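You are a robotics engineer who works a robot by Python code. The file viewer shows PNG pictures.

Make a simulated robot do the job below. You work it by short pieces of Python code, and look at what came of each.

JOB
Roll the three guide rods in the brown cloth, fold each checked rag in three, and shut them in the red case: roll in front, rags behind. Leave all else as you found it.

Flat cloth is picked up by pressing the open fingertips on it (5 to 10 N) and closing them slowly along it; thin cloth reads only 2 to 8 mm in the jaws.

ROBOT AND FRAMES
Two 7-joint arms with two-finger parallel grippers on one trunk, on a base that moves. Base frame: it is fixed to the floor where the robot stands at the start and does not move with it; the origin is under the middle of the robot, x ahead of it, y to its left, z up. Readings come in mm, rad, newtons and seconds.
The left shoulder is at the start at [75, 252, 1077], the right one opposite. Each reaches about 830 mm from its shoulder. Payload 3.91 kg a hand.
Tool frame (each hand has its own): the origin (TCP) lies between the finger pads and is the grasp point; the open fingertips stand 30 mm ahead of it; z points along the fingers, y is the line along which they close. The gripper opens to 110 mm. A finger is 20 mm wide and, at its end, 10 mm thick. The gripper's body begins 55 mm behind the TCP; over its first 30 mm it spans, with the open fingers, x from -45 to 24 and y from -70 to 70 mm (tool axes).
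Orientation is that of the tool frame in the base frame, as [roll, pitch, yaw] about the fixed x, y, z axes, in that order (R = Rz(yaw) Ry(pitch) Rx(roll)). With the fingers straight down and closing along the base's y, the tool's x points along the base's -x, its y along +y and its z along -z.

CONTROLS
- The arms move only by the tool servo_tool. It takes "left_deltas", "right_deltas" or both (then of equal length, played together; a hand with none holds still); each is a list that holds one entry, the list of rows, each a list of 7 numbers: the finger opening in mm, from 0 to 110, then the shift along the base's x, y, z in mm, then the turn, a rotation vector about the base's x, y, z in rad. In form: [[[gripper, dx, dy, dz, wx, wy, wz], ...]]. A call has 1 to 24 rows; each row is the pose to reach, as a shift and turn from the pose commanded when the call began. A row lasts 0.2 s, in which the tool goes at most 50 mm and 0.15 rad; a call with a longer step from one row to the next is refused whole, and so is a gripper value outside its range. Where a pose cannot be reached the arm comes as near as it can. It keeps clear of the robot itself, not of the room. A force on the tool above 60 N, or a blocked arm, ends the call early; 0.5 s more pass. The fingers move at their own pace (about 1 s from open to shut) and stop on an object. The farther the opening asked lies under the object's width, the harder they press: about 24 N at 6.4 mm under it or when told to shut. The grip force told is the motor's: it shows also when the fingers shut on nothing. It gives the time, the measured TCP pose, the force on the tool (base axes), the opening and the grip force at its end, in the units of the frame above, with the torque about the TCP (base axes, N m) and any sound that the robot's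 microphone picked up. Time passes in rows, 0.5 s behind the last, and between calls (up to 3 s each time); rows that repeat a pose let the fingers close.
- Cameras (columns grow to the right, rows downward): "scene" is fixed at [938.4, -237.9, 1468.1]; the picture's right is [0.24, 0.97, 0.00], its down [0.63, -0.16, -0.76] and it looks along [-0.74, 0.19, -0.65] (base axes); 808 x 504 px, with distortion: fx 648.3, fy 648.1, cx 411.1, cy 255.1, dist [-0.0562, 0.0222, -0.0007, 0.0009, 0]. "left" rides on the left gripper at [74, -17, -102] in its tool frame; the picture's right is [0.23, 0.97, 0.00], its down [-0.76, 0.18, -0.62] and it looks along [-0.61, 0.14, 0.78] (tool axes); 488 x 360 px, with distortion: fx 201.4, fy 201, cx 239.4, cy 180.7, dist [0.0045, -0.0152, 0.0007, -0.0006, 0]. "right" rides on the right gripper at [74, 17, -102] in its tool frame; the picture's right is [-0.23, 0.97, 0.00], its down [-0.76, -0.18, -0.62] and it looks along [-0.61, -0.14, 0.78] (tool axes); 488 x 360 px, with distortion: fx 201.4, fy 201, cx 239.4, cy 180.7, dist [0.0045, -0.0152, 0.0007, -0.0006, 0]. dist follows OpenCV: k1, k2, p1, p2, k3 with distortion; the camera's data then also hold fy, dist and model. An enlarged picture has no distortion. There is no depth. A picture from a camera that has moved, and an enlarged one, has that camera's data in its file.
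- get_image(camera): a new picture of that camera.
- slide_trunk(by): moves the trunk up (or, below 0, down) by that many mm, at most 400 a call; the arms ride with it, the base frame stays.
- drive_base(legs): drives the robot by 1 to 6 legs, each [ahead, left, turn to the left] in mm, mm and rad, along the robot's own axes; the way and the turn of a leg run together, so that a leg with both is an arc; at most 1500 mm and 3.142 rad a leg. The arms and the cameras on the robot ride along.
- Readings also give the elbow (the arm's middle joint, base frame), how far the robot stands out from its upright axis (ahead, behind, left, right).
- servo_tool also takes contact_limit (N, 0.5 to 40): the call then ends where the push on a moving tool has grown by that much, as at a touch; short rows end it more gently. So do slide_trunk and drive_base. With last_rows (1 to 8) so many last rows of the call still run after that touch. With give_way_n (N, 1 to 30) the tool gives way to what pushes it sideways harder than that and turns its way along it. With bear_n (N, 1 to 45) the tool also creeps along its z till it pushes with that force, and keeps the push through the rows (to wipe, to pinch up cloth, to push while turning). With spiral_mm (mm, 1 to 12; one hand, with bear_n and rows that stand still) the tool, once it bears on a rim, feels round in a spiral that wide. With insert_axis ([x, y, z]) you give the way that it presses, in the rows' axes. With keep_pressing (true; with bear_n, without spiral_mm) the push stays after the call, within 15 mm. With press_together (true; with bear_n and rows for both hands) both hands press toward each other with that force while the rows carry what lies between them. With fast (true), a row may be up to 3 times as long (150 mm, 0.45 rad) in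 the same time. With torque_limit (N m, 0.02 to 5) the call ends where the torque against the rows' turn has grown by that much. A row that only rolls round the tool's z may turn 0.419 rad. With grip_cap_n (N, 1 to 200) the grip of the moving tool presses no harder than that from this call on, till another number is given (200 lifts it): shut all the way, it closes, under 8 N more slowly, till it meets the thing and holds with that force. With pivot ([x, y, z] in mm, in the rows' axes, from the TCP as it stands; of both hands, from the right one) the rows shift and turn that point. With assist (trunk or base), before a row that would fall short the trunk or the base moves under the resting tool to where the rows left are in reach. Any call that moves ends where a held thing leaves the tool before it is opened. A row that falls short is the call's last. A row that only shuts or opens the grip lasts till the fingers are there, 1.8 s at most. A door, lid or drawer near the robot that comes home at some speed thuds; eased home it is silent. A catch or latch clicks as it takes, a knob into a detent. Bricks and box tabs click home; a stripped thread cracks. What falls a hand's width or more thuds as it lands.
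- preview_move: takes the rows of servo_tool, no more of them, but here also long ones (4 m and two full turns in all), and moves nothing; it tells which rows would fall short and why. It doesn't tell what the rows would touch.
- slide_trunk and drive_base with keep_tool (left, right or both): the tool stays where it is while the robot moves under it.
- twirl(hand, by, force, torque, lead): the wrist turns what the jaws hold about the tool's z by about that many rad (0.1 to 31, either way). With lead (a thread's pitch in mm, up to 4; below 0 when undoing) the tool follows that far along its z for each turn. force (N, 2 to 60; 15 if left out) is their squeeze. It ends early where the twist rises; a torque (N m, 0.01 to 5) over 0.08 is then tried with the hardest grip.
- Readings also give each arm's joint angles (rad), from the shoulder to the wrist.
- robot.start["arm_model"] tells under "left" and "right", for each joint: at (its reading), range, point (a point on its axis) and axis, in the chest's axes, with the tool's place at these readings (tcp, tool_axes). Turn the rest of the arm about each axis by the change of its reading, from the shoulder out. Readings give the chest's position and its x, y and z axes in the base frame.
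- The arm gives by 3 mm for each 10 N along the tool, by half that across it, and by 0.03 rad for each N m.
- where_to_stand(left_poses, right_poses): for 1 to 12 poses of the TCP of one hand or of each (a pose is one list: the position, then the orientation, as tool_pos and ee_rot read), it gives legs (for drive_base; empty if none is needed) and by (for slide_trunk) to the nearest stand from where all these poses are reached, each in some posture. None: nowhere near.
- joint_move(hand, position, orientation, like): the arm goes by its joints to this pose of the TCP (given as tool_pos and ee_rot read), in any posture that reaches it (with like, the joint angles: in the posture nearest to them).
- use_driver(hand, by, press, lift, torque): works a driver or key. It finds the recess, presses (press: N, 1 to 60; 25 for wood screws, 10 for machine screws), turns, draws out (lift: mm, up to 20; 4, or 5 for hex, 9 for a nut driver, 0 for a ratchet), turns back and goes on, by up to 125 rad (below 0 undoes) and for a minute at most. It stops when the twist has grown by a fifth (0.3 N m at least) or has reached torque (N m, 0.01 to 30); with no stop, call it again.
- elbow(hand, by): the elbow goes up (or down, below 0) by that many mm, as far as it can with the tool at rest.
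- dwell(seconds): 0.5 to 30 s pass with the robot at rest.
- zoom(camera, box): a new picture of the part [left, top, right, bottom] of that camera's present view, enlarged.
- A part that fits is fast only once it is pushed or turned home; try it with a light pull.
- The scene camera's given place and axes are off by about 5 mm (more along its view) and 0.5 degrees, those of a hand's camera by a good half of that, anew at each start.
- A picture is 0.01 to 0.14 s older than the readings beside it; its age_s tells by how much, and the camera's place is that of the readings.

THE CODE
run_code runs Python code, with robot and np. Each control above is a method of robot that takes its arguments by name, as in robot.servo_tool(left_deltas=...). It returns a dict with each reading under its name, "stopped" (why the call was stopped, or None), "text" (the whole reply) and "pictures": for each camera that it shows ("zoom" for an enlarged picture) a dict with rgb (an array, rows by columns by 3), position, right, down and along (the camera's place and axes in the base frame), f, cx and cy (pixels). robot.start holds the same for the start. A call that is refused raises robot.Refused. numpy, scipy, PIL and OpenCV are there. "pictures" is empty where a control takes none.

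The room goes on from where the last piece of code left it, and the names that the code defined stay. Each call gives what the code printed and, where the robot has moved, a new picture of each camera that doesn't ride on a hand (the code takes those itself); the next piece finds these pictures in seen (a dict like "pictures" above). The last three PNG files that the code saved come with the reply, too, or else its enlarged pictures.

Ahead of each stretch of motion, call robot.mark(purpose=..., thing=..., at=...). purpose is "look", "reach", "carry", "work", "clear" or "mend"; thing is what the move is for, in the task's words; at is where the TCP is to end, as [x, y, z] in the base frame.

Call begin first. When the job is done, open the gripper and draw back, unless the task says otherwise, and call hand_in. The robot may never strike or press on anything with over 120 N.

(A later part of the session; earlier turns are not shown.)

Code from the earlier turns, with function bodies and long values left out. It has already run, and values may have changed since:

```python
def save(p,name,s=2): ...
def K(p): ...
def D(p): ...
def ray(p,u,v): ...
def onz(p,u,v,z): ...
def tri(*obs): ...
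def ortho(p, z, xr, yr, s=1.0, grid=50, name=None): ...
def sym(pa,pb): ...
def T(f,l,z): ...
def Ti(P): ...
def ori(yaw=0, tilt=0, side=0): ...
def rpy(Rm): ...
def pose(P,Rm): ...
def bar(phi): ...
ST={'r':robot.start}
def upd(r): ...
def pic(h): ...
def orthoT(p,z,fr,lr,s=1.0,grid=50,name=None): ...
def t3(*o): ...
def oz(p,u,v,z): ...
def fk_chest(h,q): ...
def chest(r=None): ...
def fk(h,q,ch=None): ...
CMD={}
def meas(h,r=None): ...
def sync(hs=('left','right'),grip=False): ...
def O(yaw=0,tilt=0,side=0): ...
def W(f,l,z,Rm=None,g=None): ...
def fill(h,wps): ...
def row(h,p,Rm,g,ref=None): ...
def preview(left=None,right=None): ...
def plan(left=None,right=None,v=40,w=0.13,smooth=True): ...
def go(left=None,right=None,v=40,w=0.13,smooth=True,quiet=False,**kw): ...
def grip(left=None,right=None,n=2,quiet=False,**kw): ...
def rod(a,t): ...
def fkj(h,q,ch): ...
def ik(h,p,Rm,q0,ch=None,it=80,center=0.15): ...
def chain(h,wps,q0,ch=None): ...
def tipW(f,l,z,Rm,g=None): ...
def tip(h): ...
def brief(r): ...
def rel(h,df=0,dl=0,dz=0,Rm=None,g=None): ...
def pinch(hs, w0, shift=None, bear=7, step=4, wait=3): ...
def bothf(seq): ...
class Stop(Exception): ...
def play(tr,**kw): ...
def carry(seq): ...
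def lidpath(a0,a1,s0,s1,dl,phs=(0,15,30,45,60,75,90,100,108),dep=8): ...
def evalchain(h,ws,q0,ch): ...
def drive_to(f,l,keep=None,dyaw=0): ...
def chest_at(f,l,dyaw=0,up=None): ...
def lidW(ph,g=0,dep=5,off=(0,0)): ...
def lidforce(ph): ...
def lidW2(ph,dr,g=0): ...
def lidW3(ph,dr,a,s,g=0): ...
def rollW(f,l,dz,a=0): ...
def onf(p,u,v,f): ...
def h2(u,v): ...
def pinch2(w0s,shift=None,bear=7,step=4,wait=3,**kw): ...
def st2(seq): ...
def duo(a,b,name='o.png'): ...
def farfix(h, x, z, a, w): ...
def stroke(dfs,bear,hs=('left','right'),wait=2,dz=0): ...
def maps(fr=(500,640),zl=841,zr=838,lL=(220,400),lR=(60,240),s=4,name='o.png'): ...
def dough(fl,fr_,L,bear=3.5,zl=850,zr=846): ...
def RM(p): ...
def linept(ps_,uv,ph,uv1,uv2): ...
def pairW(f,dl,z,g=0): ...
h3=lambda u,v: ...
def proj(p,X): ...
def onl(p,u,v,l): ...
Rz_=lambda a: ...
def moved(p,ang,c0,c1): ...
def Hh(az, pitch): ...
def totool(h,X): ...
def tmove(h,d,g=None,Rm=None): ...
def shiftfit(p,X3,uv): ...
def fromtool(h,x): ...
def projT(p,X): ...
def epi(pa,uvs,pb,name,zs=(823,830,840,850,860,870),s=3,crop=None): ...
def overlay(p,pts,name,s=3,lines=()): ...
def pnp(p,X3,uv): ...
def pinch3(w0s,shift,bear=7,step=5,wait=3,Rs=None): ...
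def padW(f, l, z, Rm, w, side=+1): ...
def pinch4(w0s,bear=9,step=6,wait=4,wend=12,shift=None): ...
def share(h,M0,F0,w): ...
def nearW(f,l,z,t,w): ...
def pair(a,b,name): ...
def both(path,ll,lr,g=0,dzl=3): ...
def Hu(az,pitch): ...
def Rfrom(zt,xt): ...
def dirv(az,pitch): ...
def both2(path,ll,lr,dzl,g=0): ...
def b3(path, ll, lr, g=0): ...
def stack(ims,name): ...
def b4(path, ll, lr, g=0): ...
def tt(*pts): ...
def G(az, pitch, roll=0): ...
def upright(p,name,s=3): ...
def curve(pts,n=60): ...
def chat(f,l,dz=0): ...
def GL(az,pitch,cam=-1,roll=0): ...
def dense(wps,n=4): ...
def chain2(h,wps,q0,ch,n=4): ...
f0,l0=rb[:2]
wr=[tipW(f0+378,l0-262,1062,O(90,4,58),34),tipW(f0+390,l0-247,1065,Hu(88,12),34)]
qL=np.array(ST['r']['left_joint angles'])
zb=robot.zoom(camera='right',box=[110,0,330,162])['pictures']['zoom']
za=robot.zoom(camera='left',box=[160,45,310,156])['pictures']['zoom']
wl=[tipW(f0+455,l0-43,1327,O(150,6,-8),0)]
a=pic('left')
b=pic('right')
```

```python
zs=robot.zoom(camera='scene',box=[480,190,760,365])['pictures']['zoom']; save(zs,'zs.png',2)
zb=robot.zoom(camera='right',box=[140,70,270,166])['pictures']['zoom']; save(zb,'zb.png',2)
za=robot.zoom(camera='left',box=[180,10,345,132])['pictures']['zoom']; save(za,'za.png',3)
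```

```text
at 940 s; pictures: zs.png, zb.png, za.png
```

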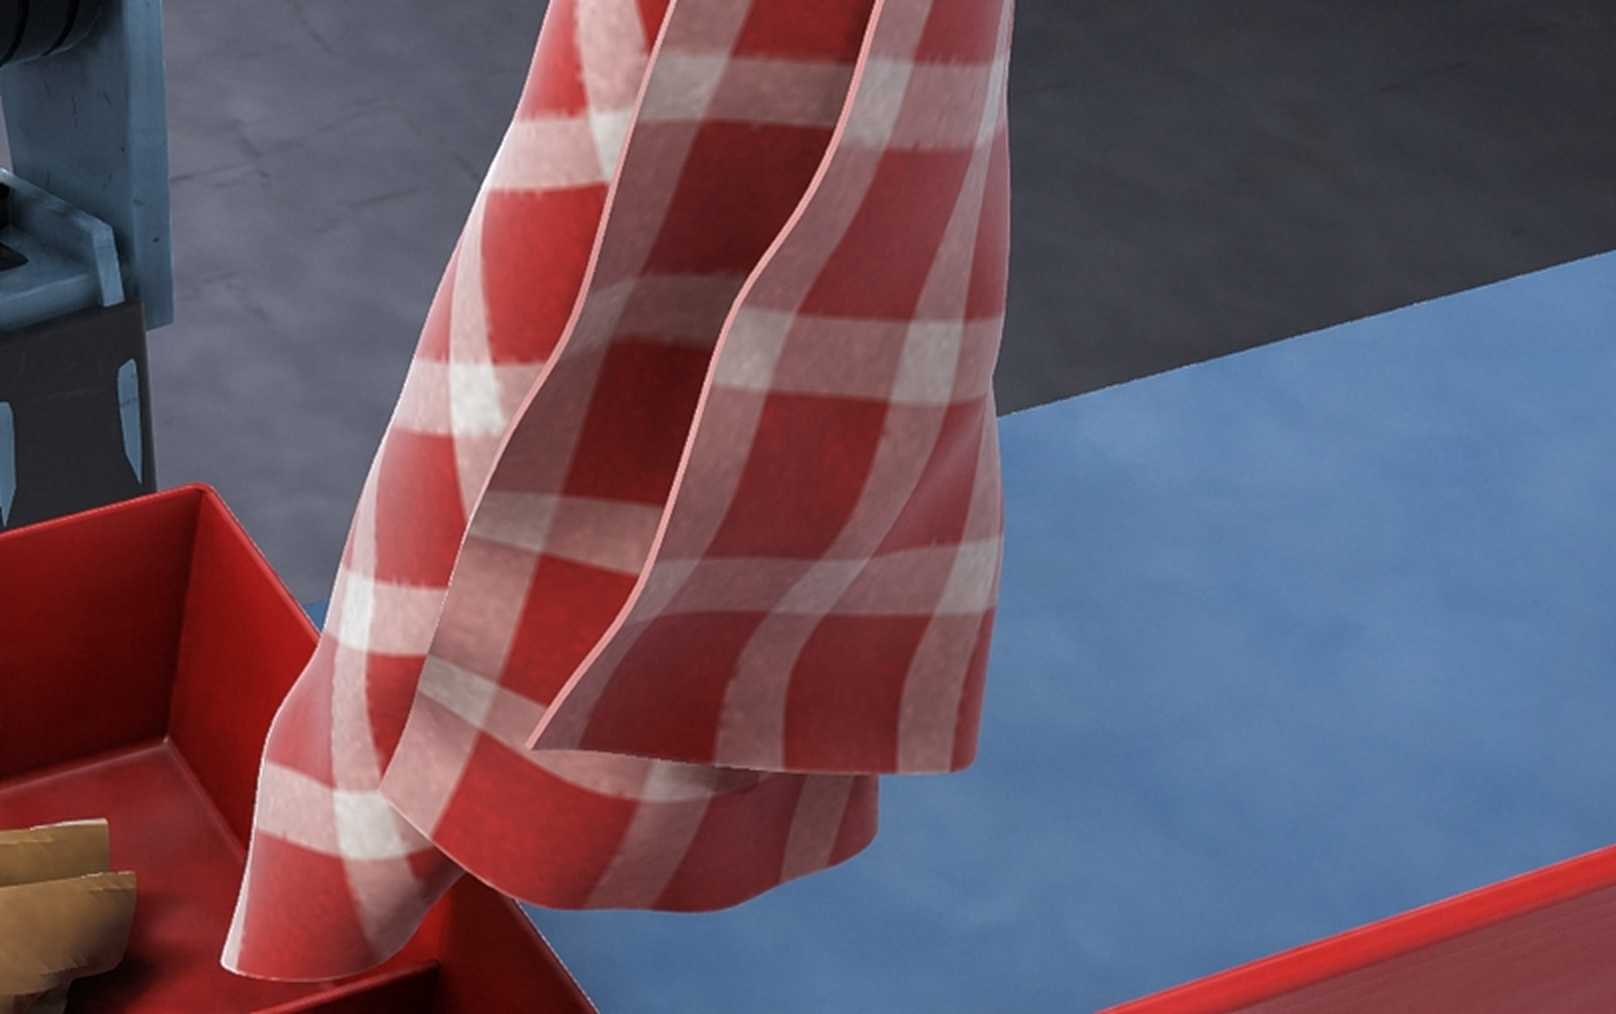

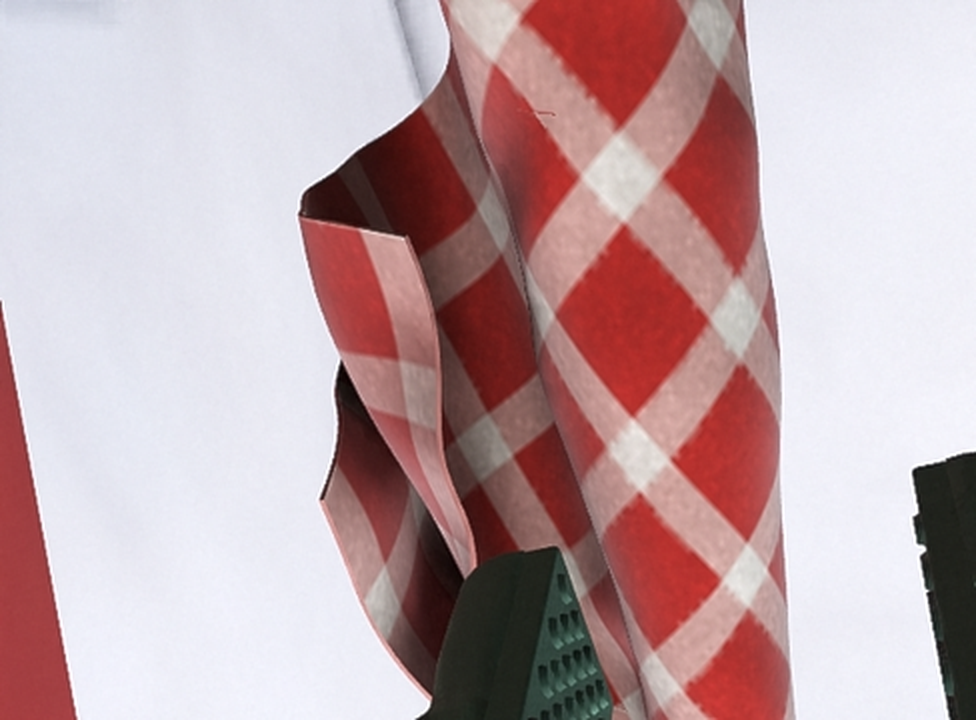

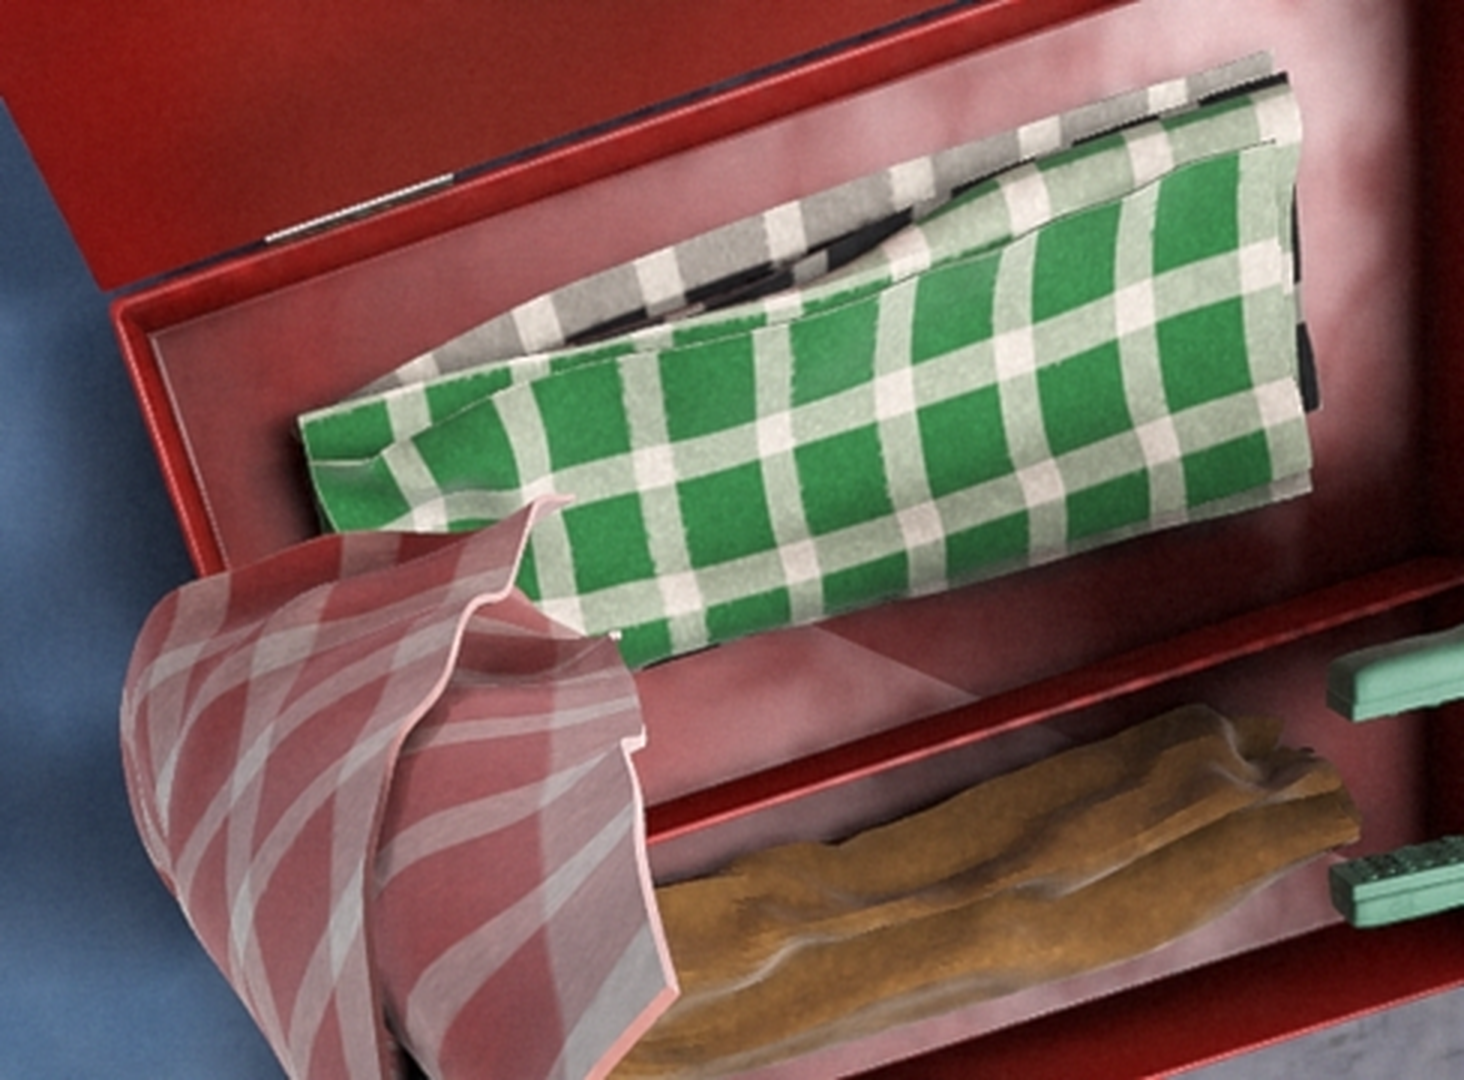

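```python
def rep(nm,*o): r_=tt(*o); print(nm,r_); return r_[0]
rep('outer sb',(zs,528,745,2),(zb,322,498,2)); rep('outer ab',(za,572,500,3),(zb,322,498,2))
rep('inner sb',(zs,380,790,2),(zb,408,238,2)); rep('inner ab',(za,615,635,3),(zb,408,238,2))
rep('outer band lo',(zs,622,622,2),(zb,365,600,2)); rep('outer band hi',(zs,648,560,2),(zb,378,632,2))
rep('inner band',(zs,418,693,2),(zb,435,368,2))
for uv in [(716,762),(785,772),(900,772),(970,768),(740,612),(800,612)]:
    print(uv,[onf(zs,uv[0]/2,uv[1]/2,f).tolist() for f in (590,605,620)])
for uv in [(530,510),(430,532),(340,535),(220,575),(140,640)]:
    print('za',uv,[oz(za,uv[0]/3,uv[1]/3,z).tolist() for z in (1060,1090)])
for uv in [(510,590),(560,620)]:
    print('za inner',uv,[oz(za,uv[0]/3,uv[1]/3,z).tolist() for z in (1020,1050)])
```

```text
outer sb (array([ 600.2,  -75.9, 1075.8]), [1.5, 1.5])
outer ab (array([ 599.8,  -73.4, 1077.2]), [0.2, 0.2])
inner sb (array([ 566.6,  -75.2, 1032. ]), [1.5, 1.5])
inner ab (array([ 566.7,  -80.3, 1032.7]), [2.8, 2.8])
outer band lo (array([ 602.6,  -66.7, 1100.6]), [1.8, 1.8])
outer band hi (array([ 602.4,  -64. , 1109.8]), [0.4, 0.4])
inner band (array([ 569.3,  -73.7, 1056.2]), [1.3, 1.3])
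(716, 762) [[590.0, -29.4, 1043.0], [605.0, -43.7, 1063.0], [620.0, -58.0, 1083.0]]
(785, 772) [[590.0, -14.8, 1035.4], [605.0, -29.7, 1055.7], [620.0, -44.7, 1076.1]]
(900, 772) [[590.0, 9.5, 1026.6], [605.0, -6.6, 1047.3], [620.0, -22.7, 1068.1]]
(970, 768) [[590.0, 24.4, 1022.1], [605.0, 7.6, 1043.1], [620.0, -9.2, 1064.1]]
(740, 612) [[590.0, -33.0, 1077.3], [605.0, -47.1, 1095.7], [620.0, -61.2, 1114.1]]
(800, 612) [[590.0, -21.3, 1073.4], [605.0, -36.0, 1092.0], [620.0, -50.6, 1110.5]]
za (530, 510) [[599.7, -66.5, 1060.0], [600.9, -63.5, 1090.0]]
za (430, 532) [[601.8, -45.6, 1060.0], [602.8, -44.1, 1090.0]]
za (340, 535) [[606.4, -27.7, 1060.0], [607.1, -27.5, 1090.0]]
za (220, 575) [[606.5, -1.7, 1060.0], [607.2, -3.4, 1090.0]]
za (140, 640) [[600.0, 18.5, 1060.0], [601.1, 15.3, 1090.0]]
za inner (510, 590) [[584.1, -61.7, 1020.0], [586.2, -59.2, 1050.0]]
za inner (560, 620) [[574.9, -71.1, 1020.0], [577.6, -68.1, 1050.0]]
at 940 s; pictures: none, as the robot has not moved
```

```python
Rr=Hu(86,16); d=Ti(Rr[:,2]); print(d)
tgt=np.array([606.5,-42,1087.5])
wr=[tipW(570,-175,1100,Hu(87,15),26),tipW(*(tgt-50*d),Rr,26)]
preview(right=wr+[tipW(*tgt,Rr,26)])
robot.mark(purpose='reach',thing='red checked rag',at=list(map(float,tipW(*tgt,Rr)[0])))
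r=go(right=wr,v=[30,20])
b=pic('right'); a=pic('left'); pair(a,b,'p.png')
zb=robot.zoom(camera='right',box=[170,50,310,153])['pictures']['zoom']; save(zb,'zb.png',2)
zs=robot.zoom(camera='scene',box=[480,190,760,365])['pictures']['zoom']; save(zs,'zs.png',1)
```

```text
[ 0.06705423  0.95892011 -0.27563736]
every row is in reach
t=942.1 left: T[ 555.   -20.2 1358.1] tip[ 558.3  -24.4 1328.6] w=1.9 g=24.4 F=[-0.7  0.3  1.7] q=[2.22, 0.05, -1.37, 1.1, -1.26, 1.8, 0.65] el=[ 400.  253. 1415.]
   right: T[ 601.5 -119.5 1109.6] tip[ 603.5  -90.7 1101.3] w=25.9 g=0.1 F=[ 0.1 -0.2  0.1] q=[1.28, 0.86, -1.2, 1.59, 2.46, -0.87, -1.28] el=[ 331. -471. 1160.]
at 942 s; pictures: scene, p.png, zb.png, zs.png
```

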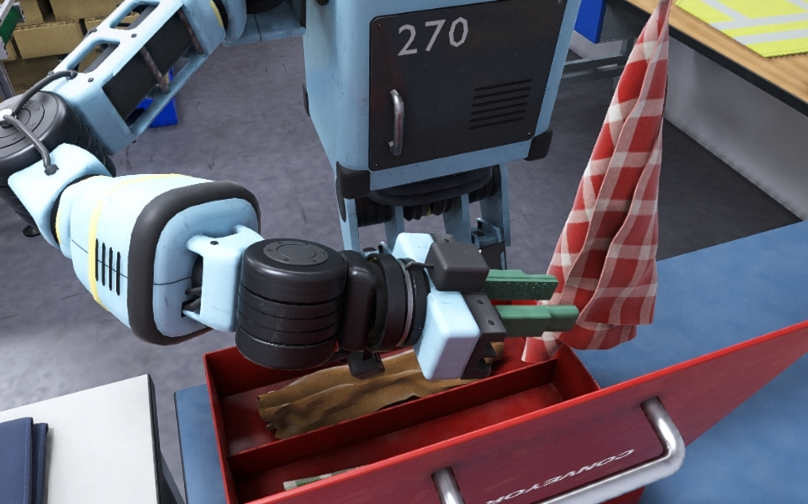

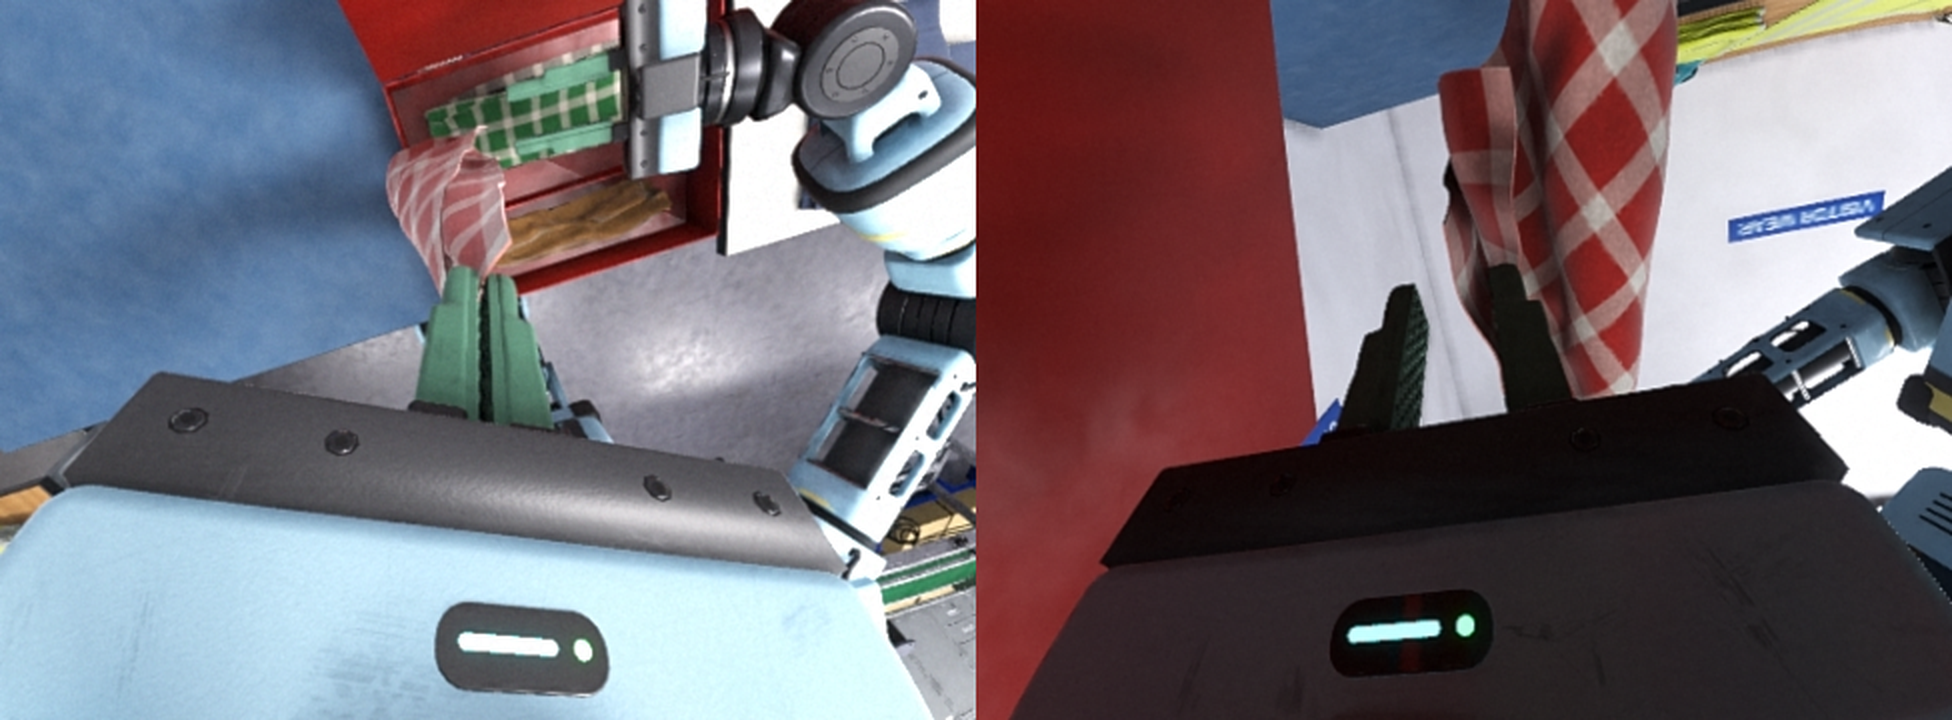

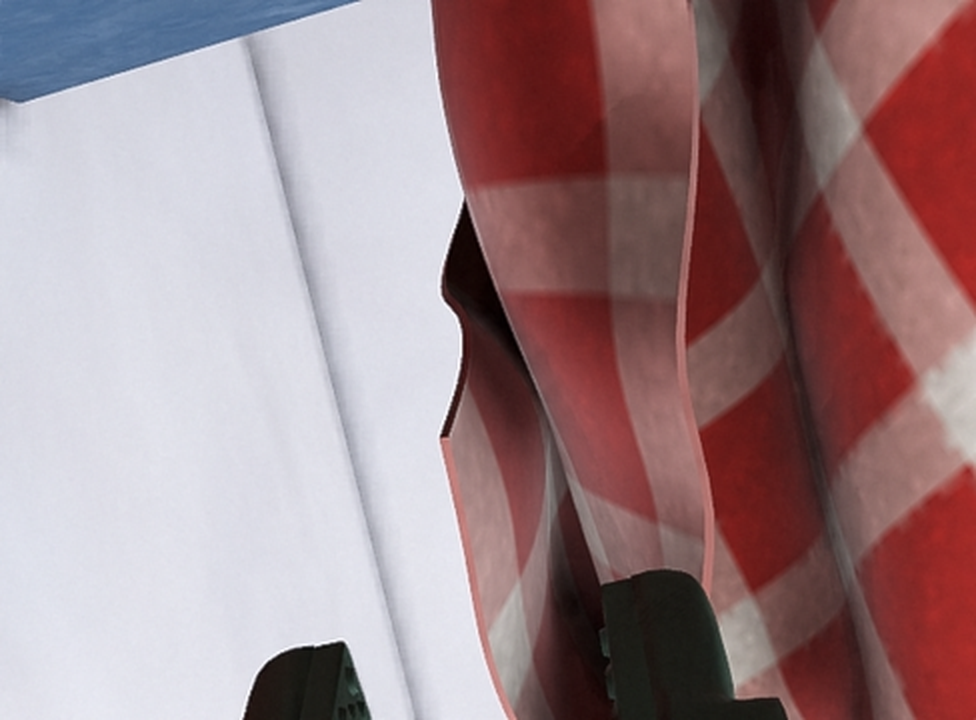

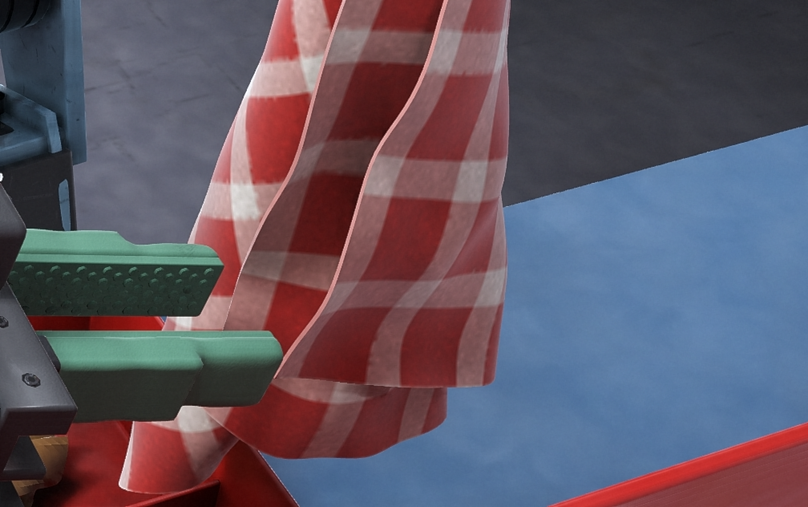

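```python
print('corner',onl(zb,221,218,-75),tt((zs,268,375,1),(zb,442,436,2)))
print('edge',onl(zb,245,322,-67),'lower edge',onl(zb,230,165,-45),onl(zb,221,143,-20))
print('inner silhouette',[onl(zb,u/2,v/2,l).tolist() for u,v,l in [(545,410,-45),(580,490,-45),(710,500,-73)]])
```

```text
corner [ 604.   -75.  1075.9] (array([ 603.6,  -76.5, 1075.9]), [0.1, 0.1])
edge [ 605.2  -67.  1101.2] lower edge [ 604.   -45.  1065.4] [ 608.8  -20.  1059. ]
inner silhouette [[595.2, -45.0, 1077.2], [592.7, -45.0, 1087.9], [576.3, -73.0, 1088.9]]
at 942 s; pictures: none, as the robot has not moved
```

```python
tgt=np.array([611.0,-44,1088])
wr=[tipW(*(tgt-34*d+[0.5,0,0]),Rr,23),tipW(*tgt,Rr,23)]
r=go(right=wr,v=[10,9])
zb=robot.zoom(camera='right',box=[170,70,310,173])['pictures']['zoom']; save(zb,'zb.png',2)
zs=robot.zoom(camera='scene',box=[480,190,760,365])['pictures']['zoom']; save(zs,'zs.png',1)
```

```text
t=943.8 left: T[ 555.   -20.2 1358.1] tip[ 558.3  -24.4 1328.6] w=1.9 g=23.9 F=[-0.8  0.4  1.4] q=[2.22, 0.05, -1.37, 1.1, -1.26, 1.8, 0.65] el=[ 400.  253. 1415.]
   right: T[ 610.   -73.1 1096.3] tip[ 612.   -44.3 1088. ] w=23.0 g=0.0 F=[ 0.1 -0.   0.1] q=[1.28, 0.75, -1.22, 1.56, 2.39, -0.81, -1.25] el=[ 353. -444. 1148.]
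at 944 s; pictures: scene, zb.png, zs.png
```

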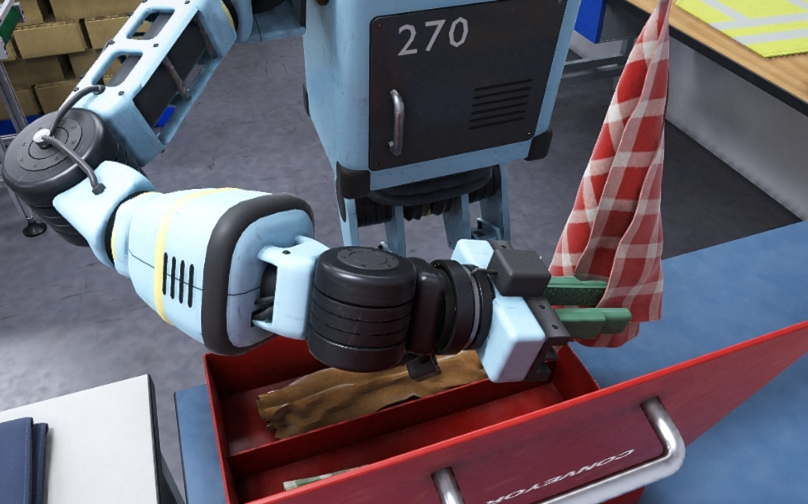

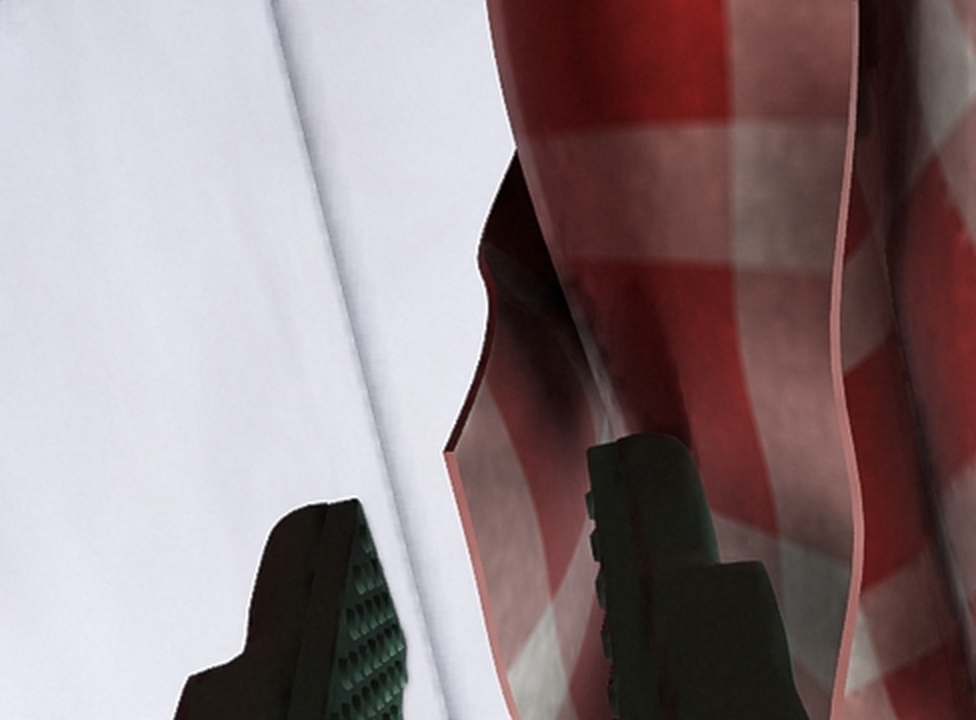

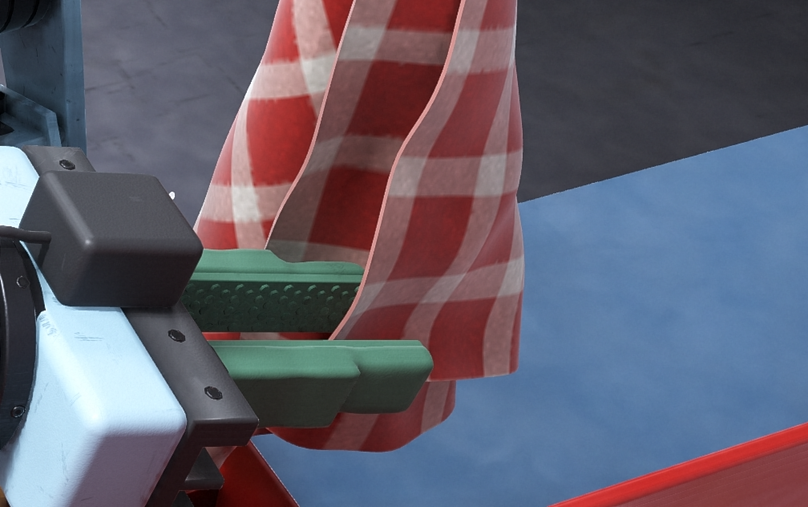

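```python
X=rep('band lo',(zs,355,310,1),(zb,505,678,2))
p,Rm=meas('right'); tp=p+30*Rm[:,2]
print('tool coords (x cam side, y, z)',(Rm.T@(T(*X)-tp)).round(1))
print(onl(zb,225,227,X[1]-9),(Rm.T@(T(*onl(zb,225,227,X[1]-9))-tp)).round(1))
```

```text
band lo (array([ 609.3,  -55.3, 1099.5]), [1.0, 1.0])
tool coords (x cam side, y, z) [ -8.    1.9 -13.9]
[ 608.9  -64.3 1074. ] [ 19.    1.8 -15.5]
at 944 s; pictures: none, as the robot has not moved
```

```python
t2=np.array([615.5,-37.5,1086])
tr={'right':[tipW(614.5,-41,1087,Rr,23),tipW(*t2,Rr,23)]+[tipW(*t2,Rr,0)]*5}
r=play(tr); brief(r)
zb=robot.zoom(camera='right',box=[170,70,310,173])['pictures']['zoom']; save(zb,'zb.png',2)
zs=robot.zoom(camera='scene',box=[480,190,760,365])['pictures']['zoom']; save(zs,'zs.png',1)
```

```text
t=946.9 left: T[ 554.9  -20.3 1358.1] tip[ 558.2  -24.5 1328.6] w=1.9 g=24.2 F=[-0.3  0.5  1.7] q=[2.22, 0.05, -1.37, 1.1, -1.26, 1.8, 0.65] el=[ 400.  253. 1415.]
   right: T[ 614.6  -66.8 1093.6] tip[ 616.6  -38.1 1085.3] w=1.9 g=23.7 F=[-0.  -0.3 -0.1] q=[1.3, 0.73, -1.24, 1.53, 2.41, -0.8, -1.26] el=[ 358. -437. 1150.]
at 948 s; pictures: scene, zb.png, zs.png
```

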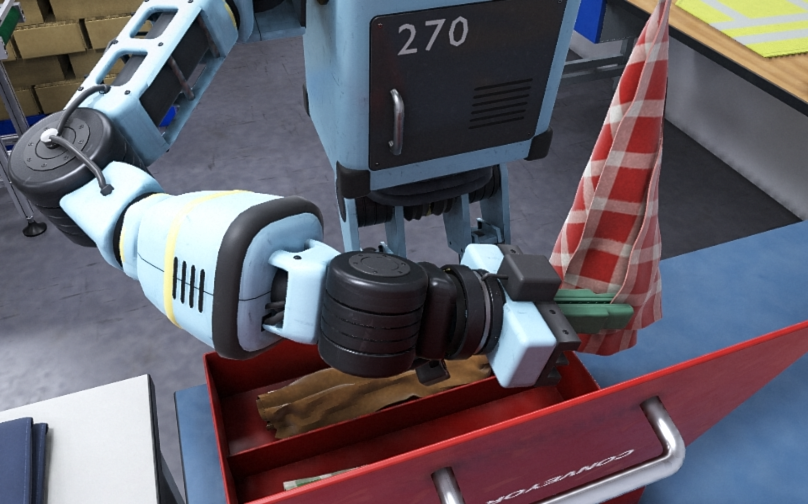

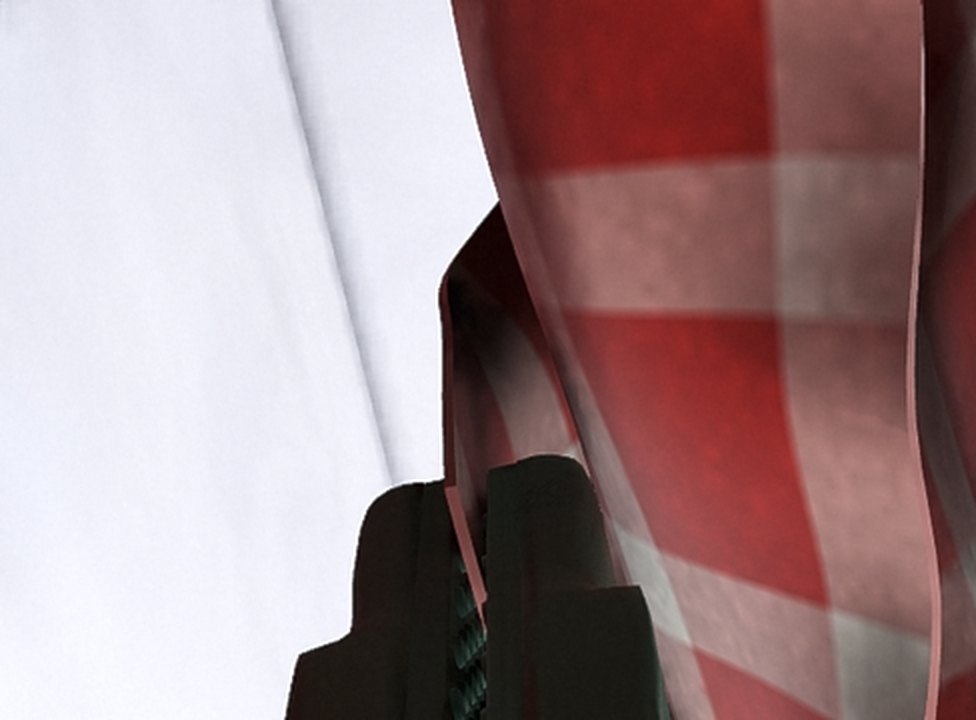

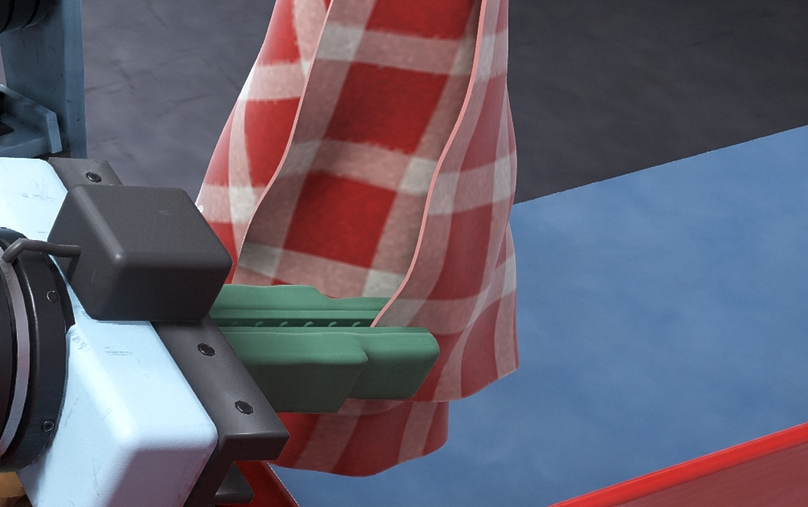

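```python
qL=np.array(ST['r']['left_joint angles'])
for y,sd in [(-50,10),(-60,10),(-60,0)]:
    print(y,sd)
    wps=[CMD['left'],tipW(560,-35,1290,O(55,5,0)),tipW(555,-56,1190,O(y,6,sd)),tipW(530,-56,1135,O(y,6,sd)),tipW(640,-56,1040,O(y,18,sd)),tipW(525,-56,945,O(y,-5,sd)),tipW(600,-56,872,O(y,12,sd))]
    chain2('left',wps,qL,chest())
wl=[tipW(560,-25,1318,O(110,5,-5),0),tipW(560,-35,1290,O(55,5,0),0),tipW(560,-48,1235,O(0,6,5),0),tipW(555,-56,1190,O(-48,6,10),0)]
wr=[tipW(605,-110,1105,Hu(88,20),0),tipW(585,-205,1130,O(90,3,52),0),tipW(568,-268,1160,O(90,6,26),0),tipW(555,-296,1185,O(90,6,0),0)]
r=preview(left=wl,right=wr)
```

```text
-50 10
   [ 560.  -35. 1290.] [ 2.38 -0.06 -1.79  1.04 -0.96  1.66 -1.13] err 0 margin 0.34 [ 374.  218. 1450.]
   [ 555.  -56. 1190.] [ 2.15 -0.15 -1.7   1.11 -1.27  1.73 -2.8 ] err 0 margin 0.20 [ 405.  187. 1384.]
   [ 530.  -56. 1135.] [ 2.1  -0.11 -1.74  1.3  -1.3   1.63 -2.66] err 0 margin 0.29 [ 415.  200. 1367.]
   [ 640.  -56. 1040.] [ 1.85 -0.18 -1.81  1.04 -1.69  1.46 -2.81] err 0 margin 0.19 [ 429.  178. 1287.]
   [525. -56. 945.] [ 1.65 -0.15 -1.76  1.13 -1.53  1.57 -2.72] err 0 margin 0.25 [ 431.  187. 1221.]
   [600. -56. 872.] [ 1.51 -0.21 -1.83  0.95 -1.89  1.36 -2.77] err 0 margin 0.19 [ 418.  168. 1176.]
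-60 10
   [ 560.  -35. 1290.] [ 2.38 -0.06 -1.79  1.04 -0.96  1.66 -1.13] err 0 margin 0.34 [ 374.  218. 1450.]
   [ 555.  -56. 1190.] [ 2.02 -0.15 -1.48  1.11 -1.49  1.87 -2.95] err 0 margin 0.05 [ 419.  187. 1348.]
   [ 530.  -56. 1135.] [ 2.05 -0.1  -1.67  1.3  -1.37  1.68 -2.82] err 0 margin 0.18 [ 421.  202. 1353.]
   [ 640.  -56. 1040.] [ 1.92 -0.2  -1.92  1.04 -1.56  1.38 -2.98] err 0 margin 0.02 [ 425.  173. 1305.]
   [525. -56. 945.] [ 1.63 -0.15 -1.74  1.13 -1.55  1.58 -2.9 ] err 0 margin 0.10 [ 431.  187. 1217.]
   [600. -56. 872.] [ 1.6  -0.24 -2.    0.95 -1.71  1.27 -2.93] err 0 margin 0.08 [ 420.  160. 1199.]
-60 0
   [ 560.  -35. 1290.] [ 2.38 -0.06 -1.79  1.04 -0.96  1.66 -1.13] err 0 margin 0.34 [ 374.  218. 1450.]
   [ 555.  -56. 1190.] [ 2.01 -0.03 -1.47  1.25 -1.43  1.72 -2.9 ] err 0 margin 0.11 [ 426.  228. 1348.]
   [ 530.  -56. 1135.] [ 2.    0.02 -1.6   1.43 -1.4   1.57 -2.78] err 0 margin 0.22 [ 430.  243. 1341.]
   [ 640.  -56. 1040.] [ 1.91 -0.07 -1.86  1.19 -1.6   1.26 -2.91] err 0 margin 0.09 [ 435.  215. 1303.]
   [525. -56. 945.] [ 1.62 -0.02 -1.7   1.28 -1.56  1.44 -2.89] err 0 margin 0.11 [ 438.  230. 1213.]
   [600. -56. 872.] [ 1.62 -0.12 -1.99  1.12 -1.71  1.1  -2.86] err 0 margin 0.14 [ 433.  201. 1207.]
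left hand would fall short: row 4 (row 4: the arm would meet the robot's body; short by 4.0 mm and 0.436 rad; another posture of the arm reaches the last pose; with assist the robot looks for a place from which the rows are in reach)
at 948 s; pictures: scene
```

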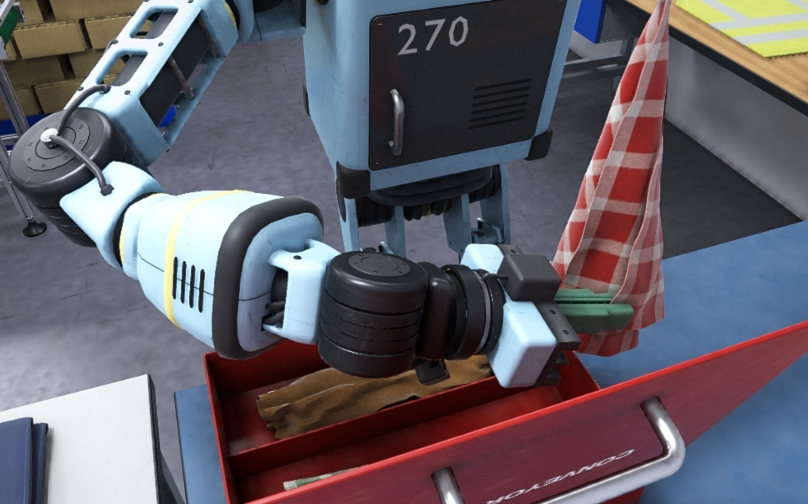

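```python
def pv(left=None,right=None):
    kw={}
    for h,w in (('left',left),('right',right)):
        if w: kw[h+'_deltas']=[[row(h,*x) for x in fill(h,w)[1:]]]
    return robot.preview_move(**kw)['text']
base=[tipW(560,-25,1318,O(110,5,-5),0),tipW(560,-35,1290,O(55,5,0),0)]
for t,sd in [(6,0),(20,10),(20,0),(30,10),(15,-10),(30,0)]:
    w=base+[tipW(560,-48,1235,O(0,t,sd),0)]+[tipW(555,-56,1190,O(y,t,sd),0) for y in (-20,-35,-45,-55,-65)]
    print(t,sd,pv(left=w)[:230])
```

```text
6 0 left hand would fall short: row 5, 6, 7, 8 (row 5: the arm would meet the robot's body; short by 0.0 mm and 0.541 rad; another posture of the arm reaches the last pose; with assist the robot looks for a place from which the rows a
20 10 left hand would fall short: row 5, 6, 7, 8 (row 5: the arm would meet the robot's body; short by 0.0 mm and 0.785 rad; another posture of the arm reaches the last pose; with assist the robot looks for a place from which the rows a
20 0 left hand would fall short: row 5, 6, 7, 8 (row 5: the arm would meet the robot's body; short by 0.0 mm and 0.681 rad; another posture of the arm reaches the last pose; with assist the robot looks for a place from which the rows a
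30 10 left hand would fall short: row 5, 6, 7, 8 (row 5: joint 6, 7 at its end (1 is at the shoulder); short by 1.0 mm and 0.82 rad; another posture of the arm reaches the last pose; with assist the robot looks for a place from which th
15 -10 left hand would fall short: row 5, 6, 7, 8 (row 5: the arm would meet the robot's body; short by 0.0 mm and 0.384 rad; another posture of the arm reaches the last pose; with assist the robot looks for a place from which the rows a
30 0 left hand would fall short: row 5, 6, 7, 8 (row 5: joint 6, 7 at its end (1 is at the shoulder); short by 1.0 mm and 0.82 rad; another posture of the arm reaches the last pose; with assist the robot looks for a place from which th
at 948 s; pictures: scene
```

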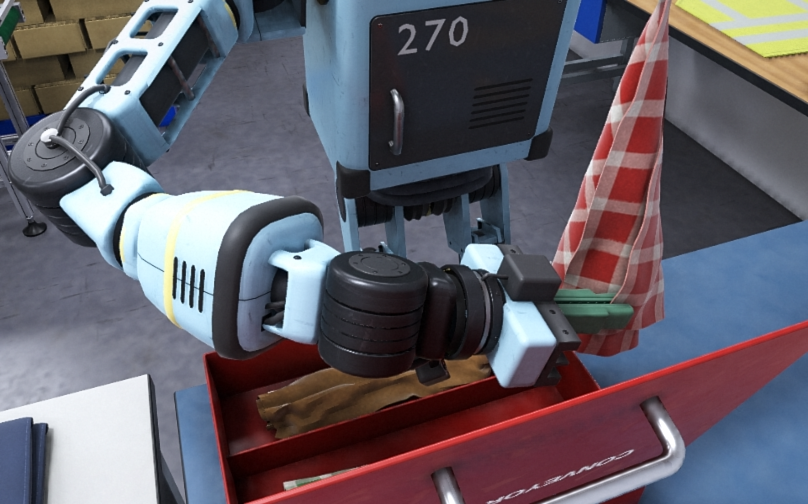

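```python
wl=[tipW(560,-25,1318,O(110,5,-5),0),tipW(560,-35,1290,O(60,5,-2),0),tipW(558,-48,1235,O(12,5,0),0),tipW(548,-58,1178,O(-25,4,0),0)]
wr=[tipW(605,-110,1105,Hu(88,20),0),tipW(585,-205,1130,O(90,3,52),0),tipW(565,-268,1158,O(90,6,26),0),tipW(548,-298,1178,O(90,6,0),0)]
print(pv(left=wl,right=wr))
tr=plan(wl,wr,v=24,w=0.12)
print([round(float(np.linalg.norm((a_[0]+30*a_[1][:,2])-(b_[0]+30*b_[1][:,2])))) for a_,b_ in zip(tr['left'],tr['right'])])
```

```text
every row is in reach
[247, 243, 241, 238, 236, 234, 233, 233, 233, 234, 234, 235, 235, 235, 235, 235, 234, 234, 234, 233, 233, 234, 235, 236, 238, 240]
at 948 s; pictures: scene
```

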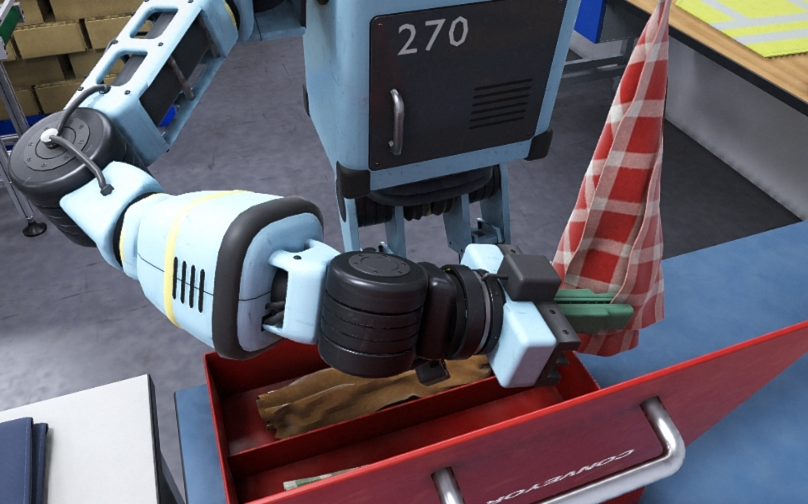

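```python
wl=[tipW(560,-25,1314,O(110,5,-5),0),tipW(560,-35,1282,O(60,5,-2),0),tipW(558,-48,1232,O(12,5,0),0),tipW(548,-58,1178,O(-25,4,0),0)]
wr=[tipW(605,-104,1108,Hu(88,20),0),tipW(585,-192,1134,O(90,3,52),0),tipW(565,-258,1160,O(90,6,26),0),tipW(548,-294,1178,O(90,6,0),0)]
robot.mark(purpose='work',thing='red checked rag',at=list(map(float,wr[-1][0])))
r=go(left=wl,right=wr,v=24,w=0.12)
s=pic('scene'); save(s,'s.png',2)
a=pic('left'); b=pic('right'); pair(a,b,'p.png')
```

```text
t=954.5 left: T[ 545.7  -58.5 1208.1] tip[ 547.7  -58.6 1178.2] w=1.9 g=24.0 F=[-0.9  0.4  1.5] q=[1.97, -0.03, -1.44, 1.26, -1.44, 1.74, -2.27] el=[ 429.  226. 1336.]
   right: T[ 545.5 -294.7 1207.6] tip[ 548.7 -294.8 1177.8] w=1.9 g=24.1 F=[ 0.1  0.2 -0.5] q=[1.99, 0.99, -1.47, 1.81, 1.7, -1.77, -0.72] el=[ 311. -500. 1308.]
at 956 s; pictures: scene, s.png, p.png
```

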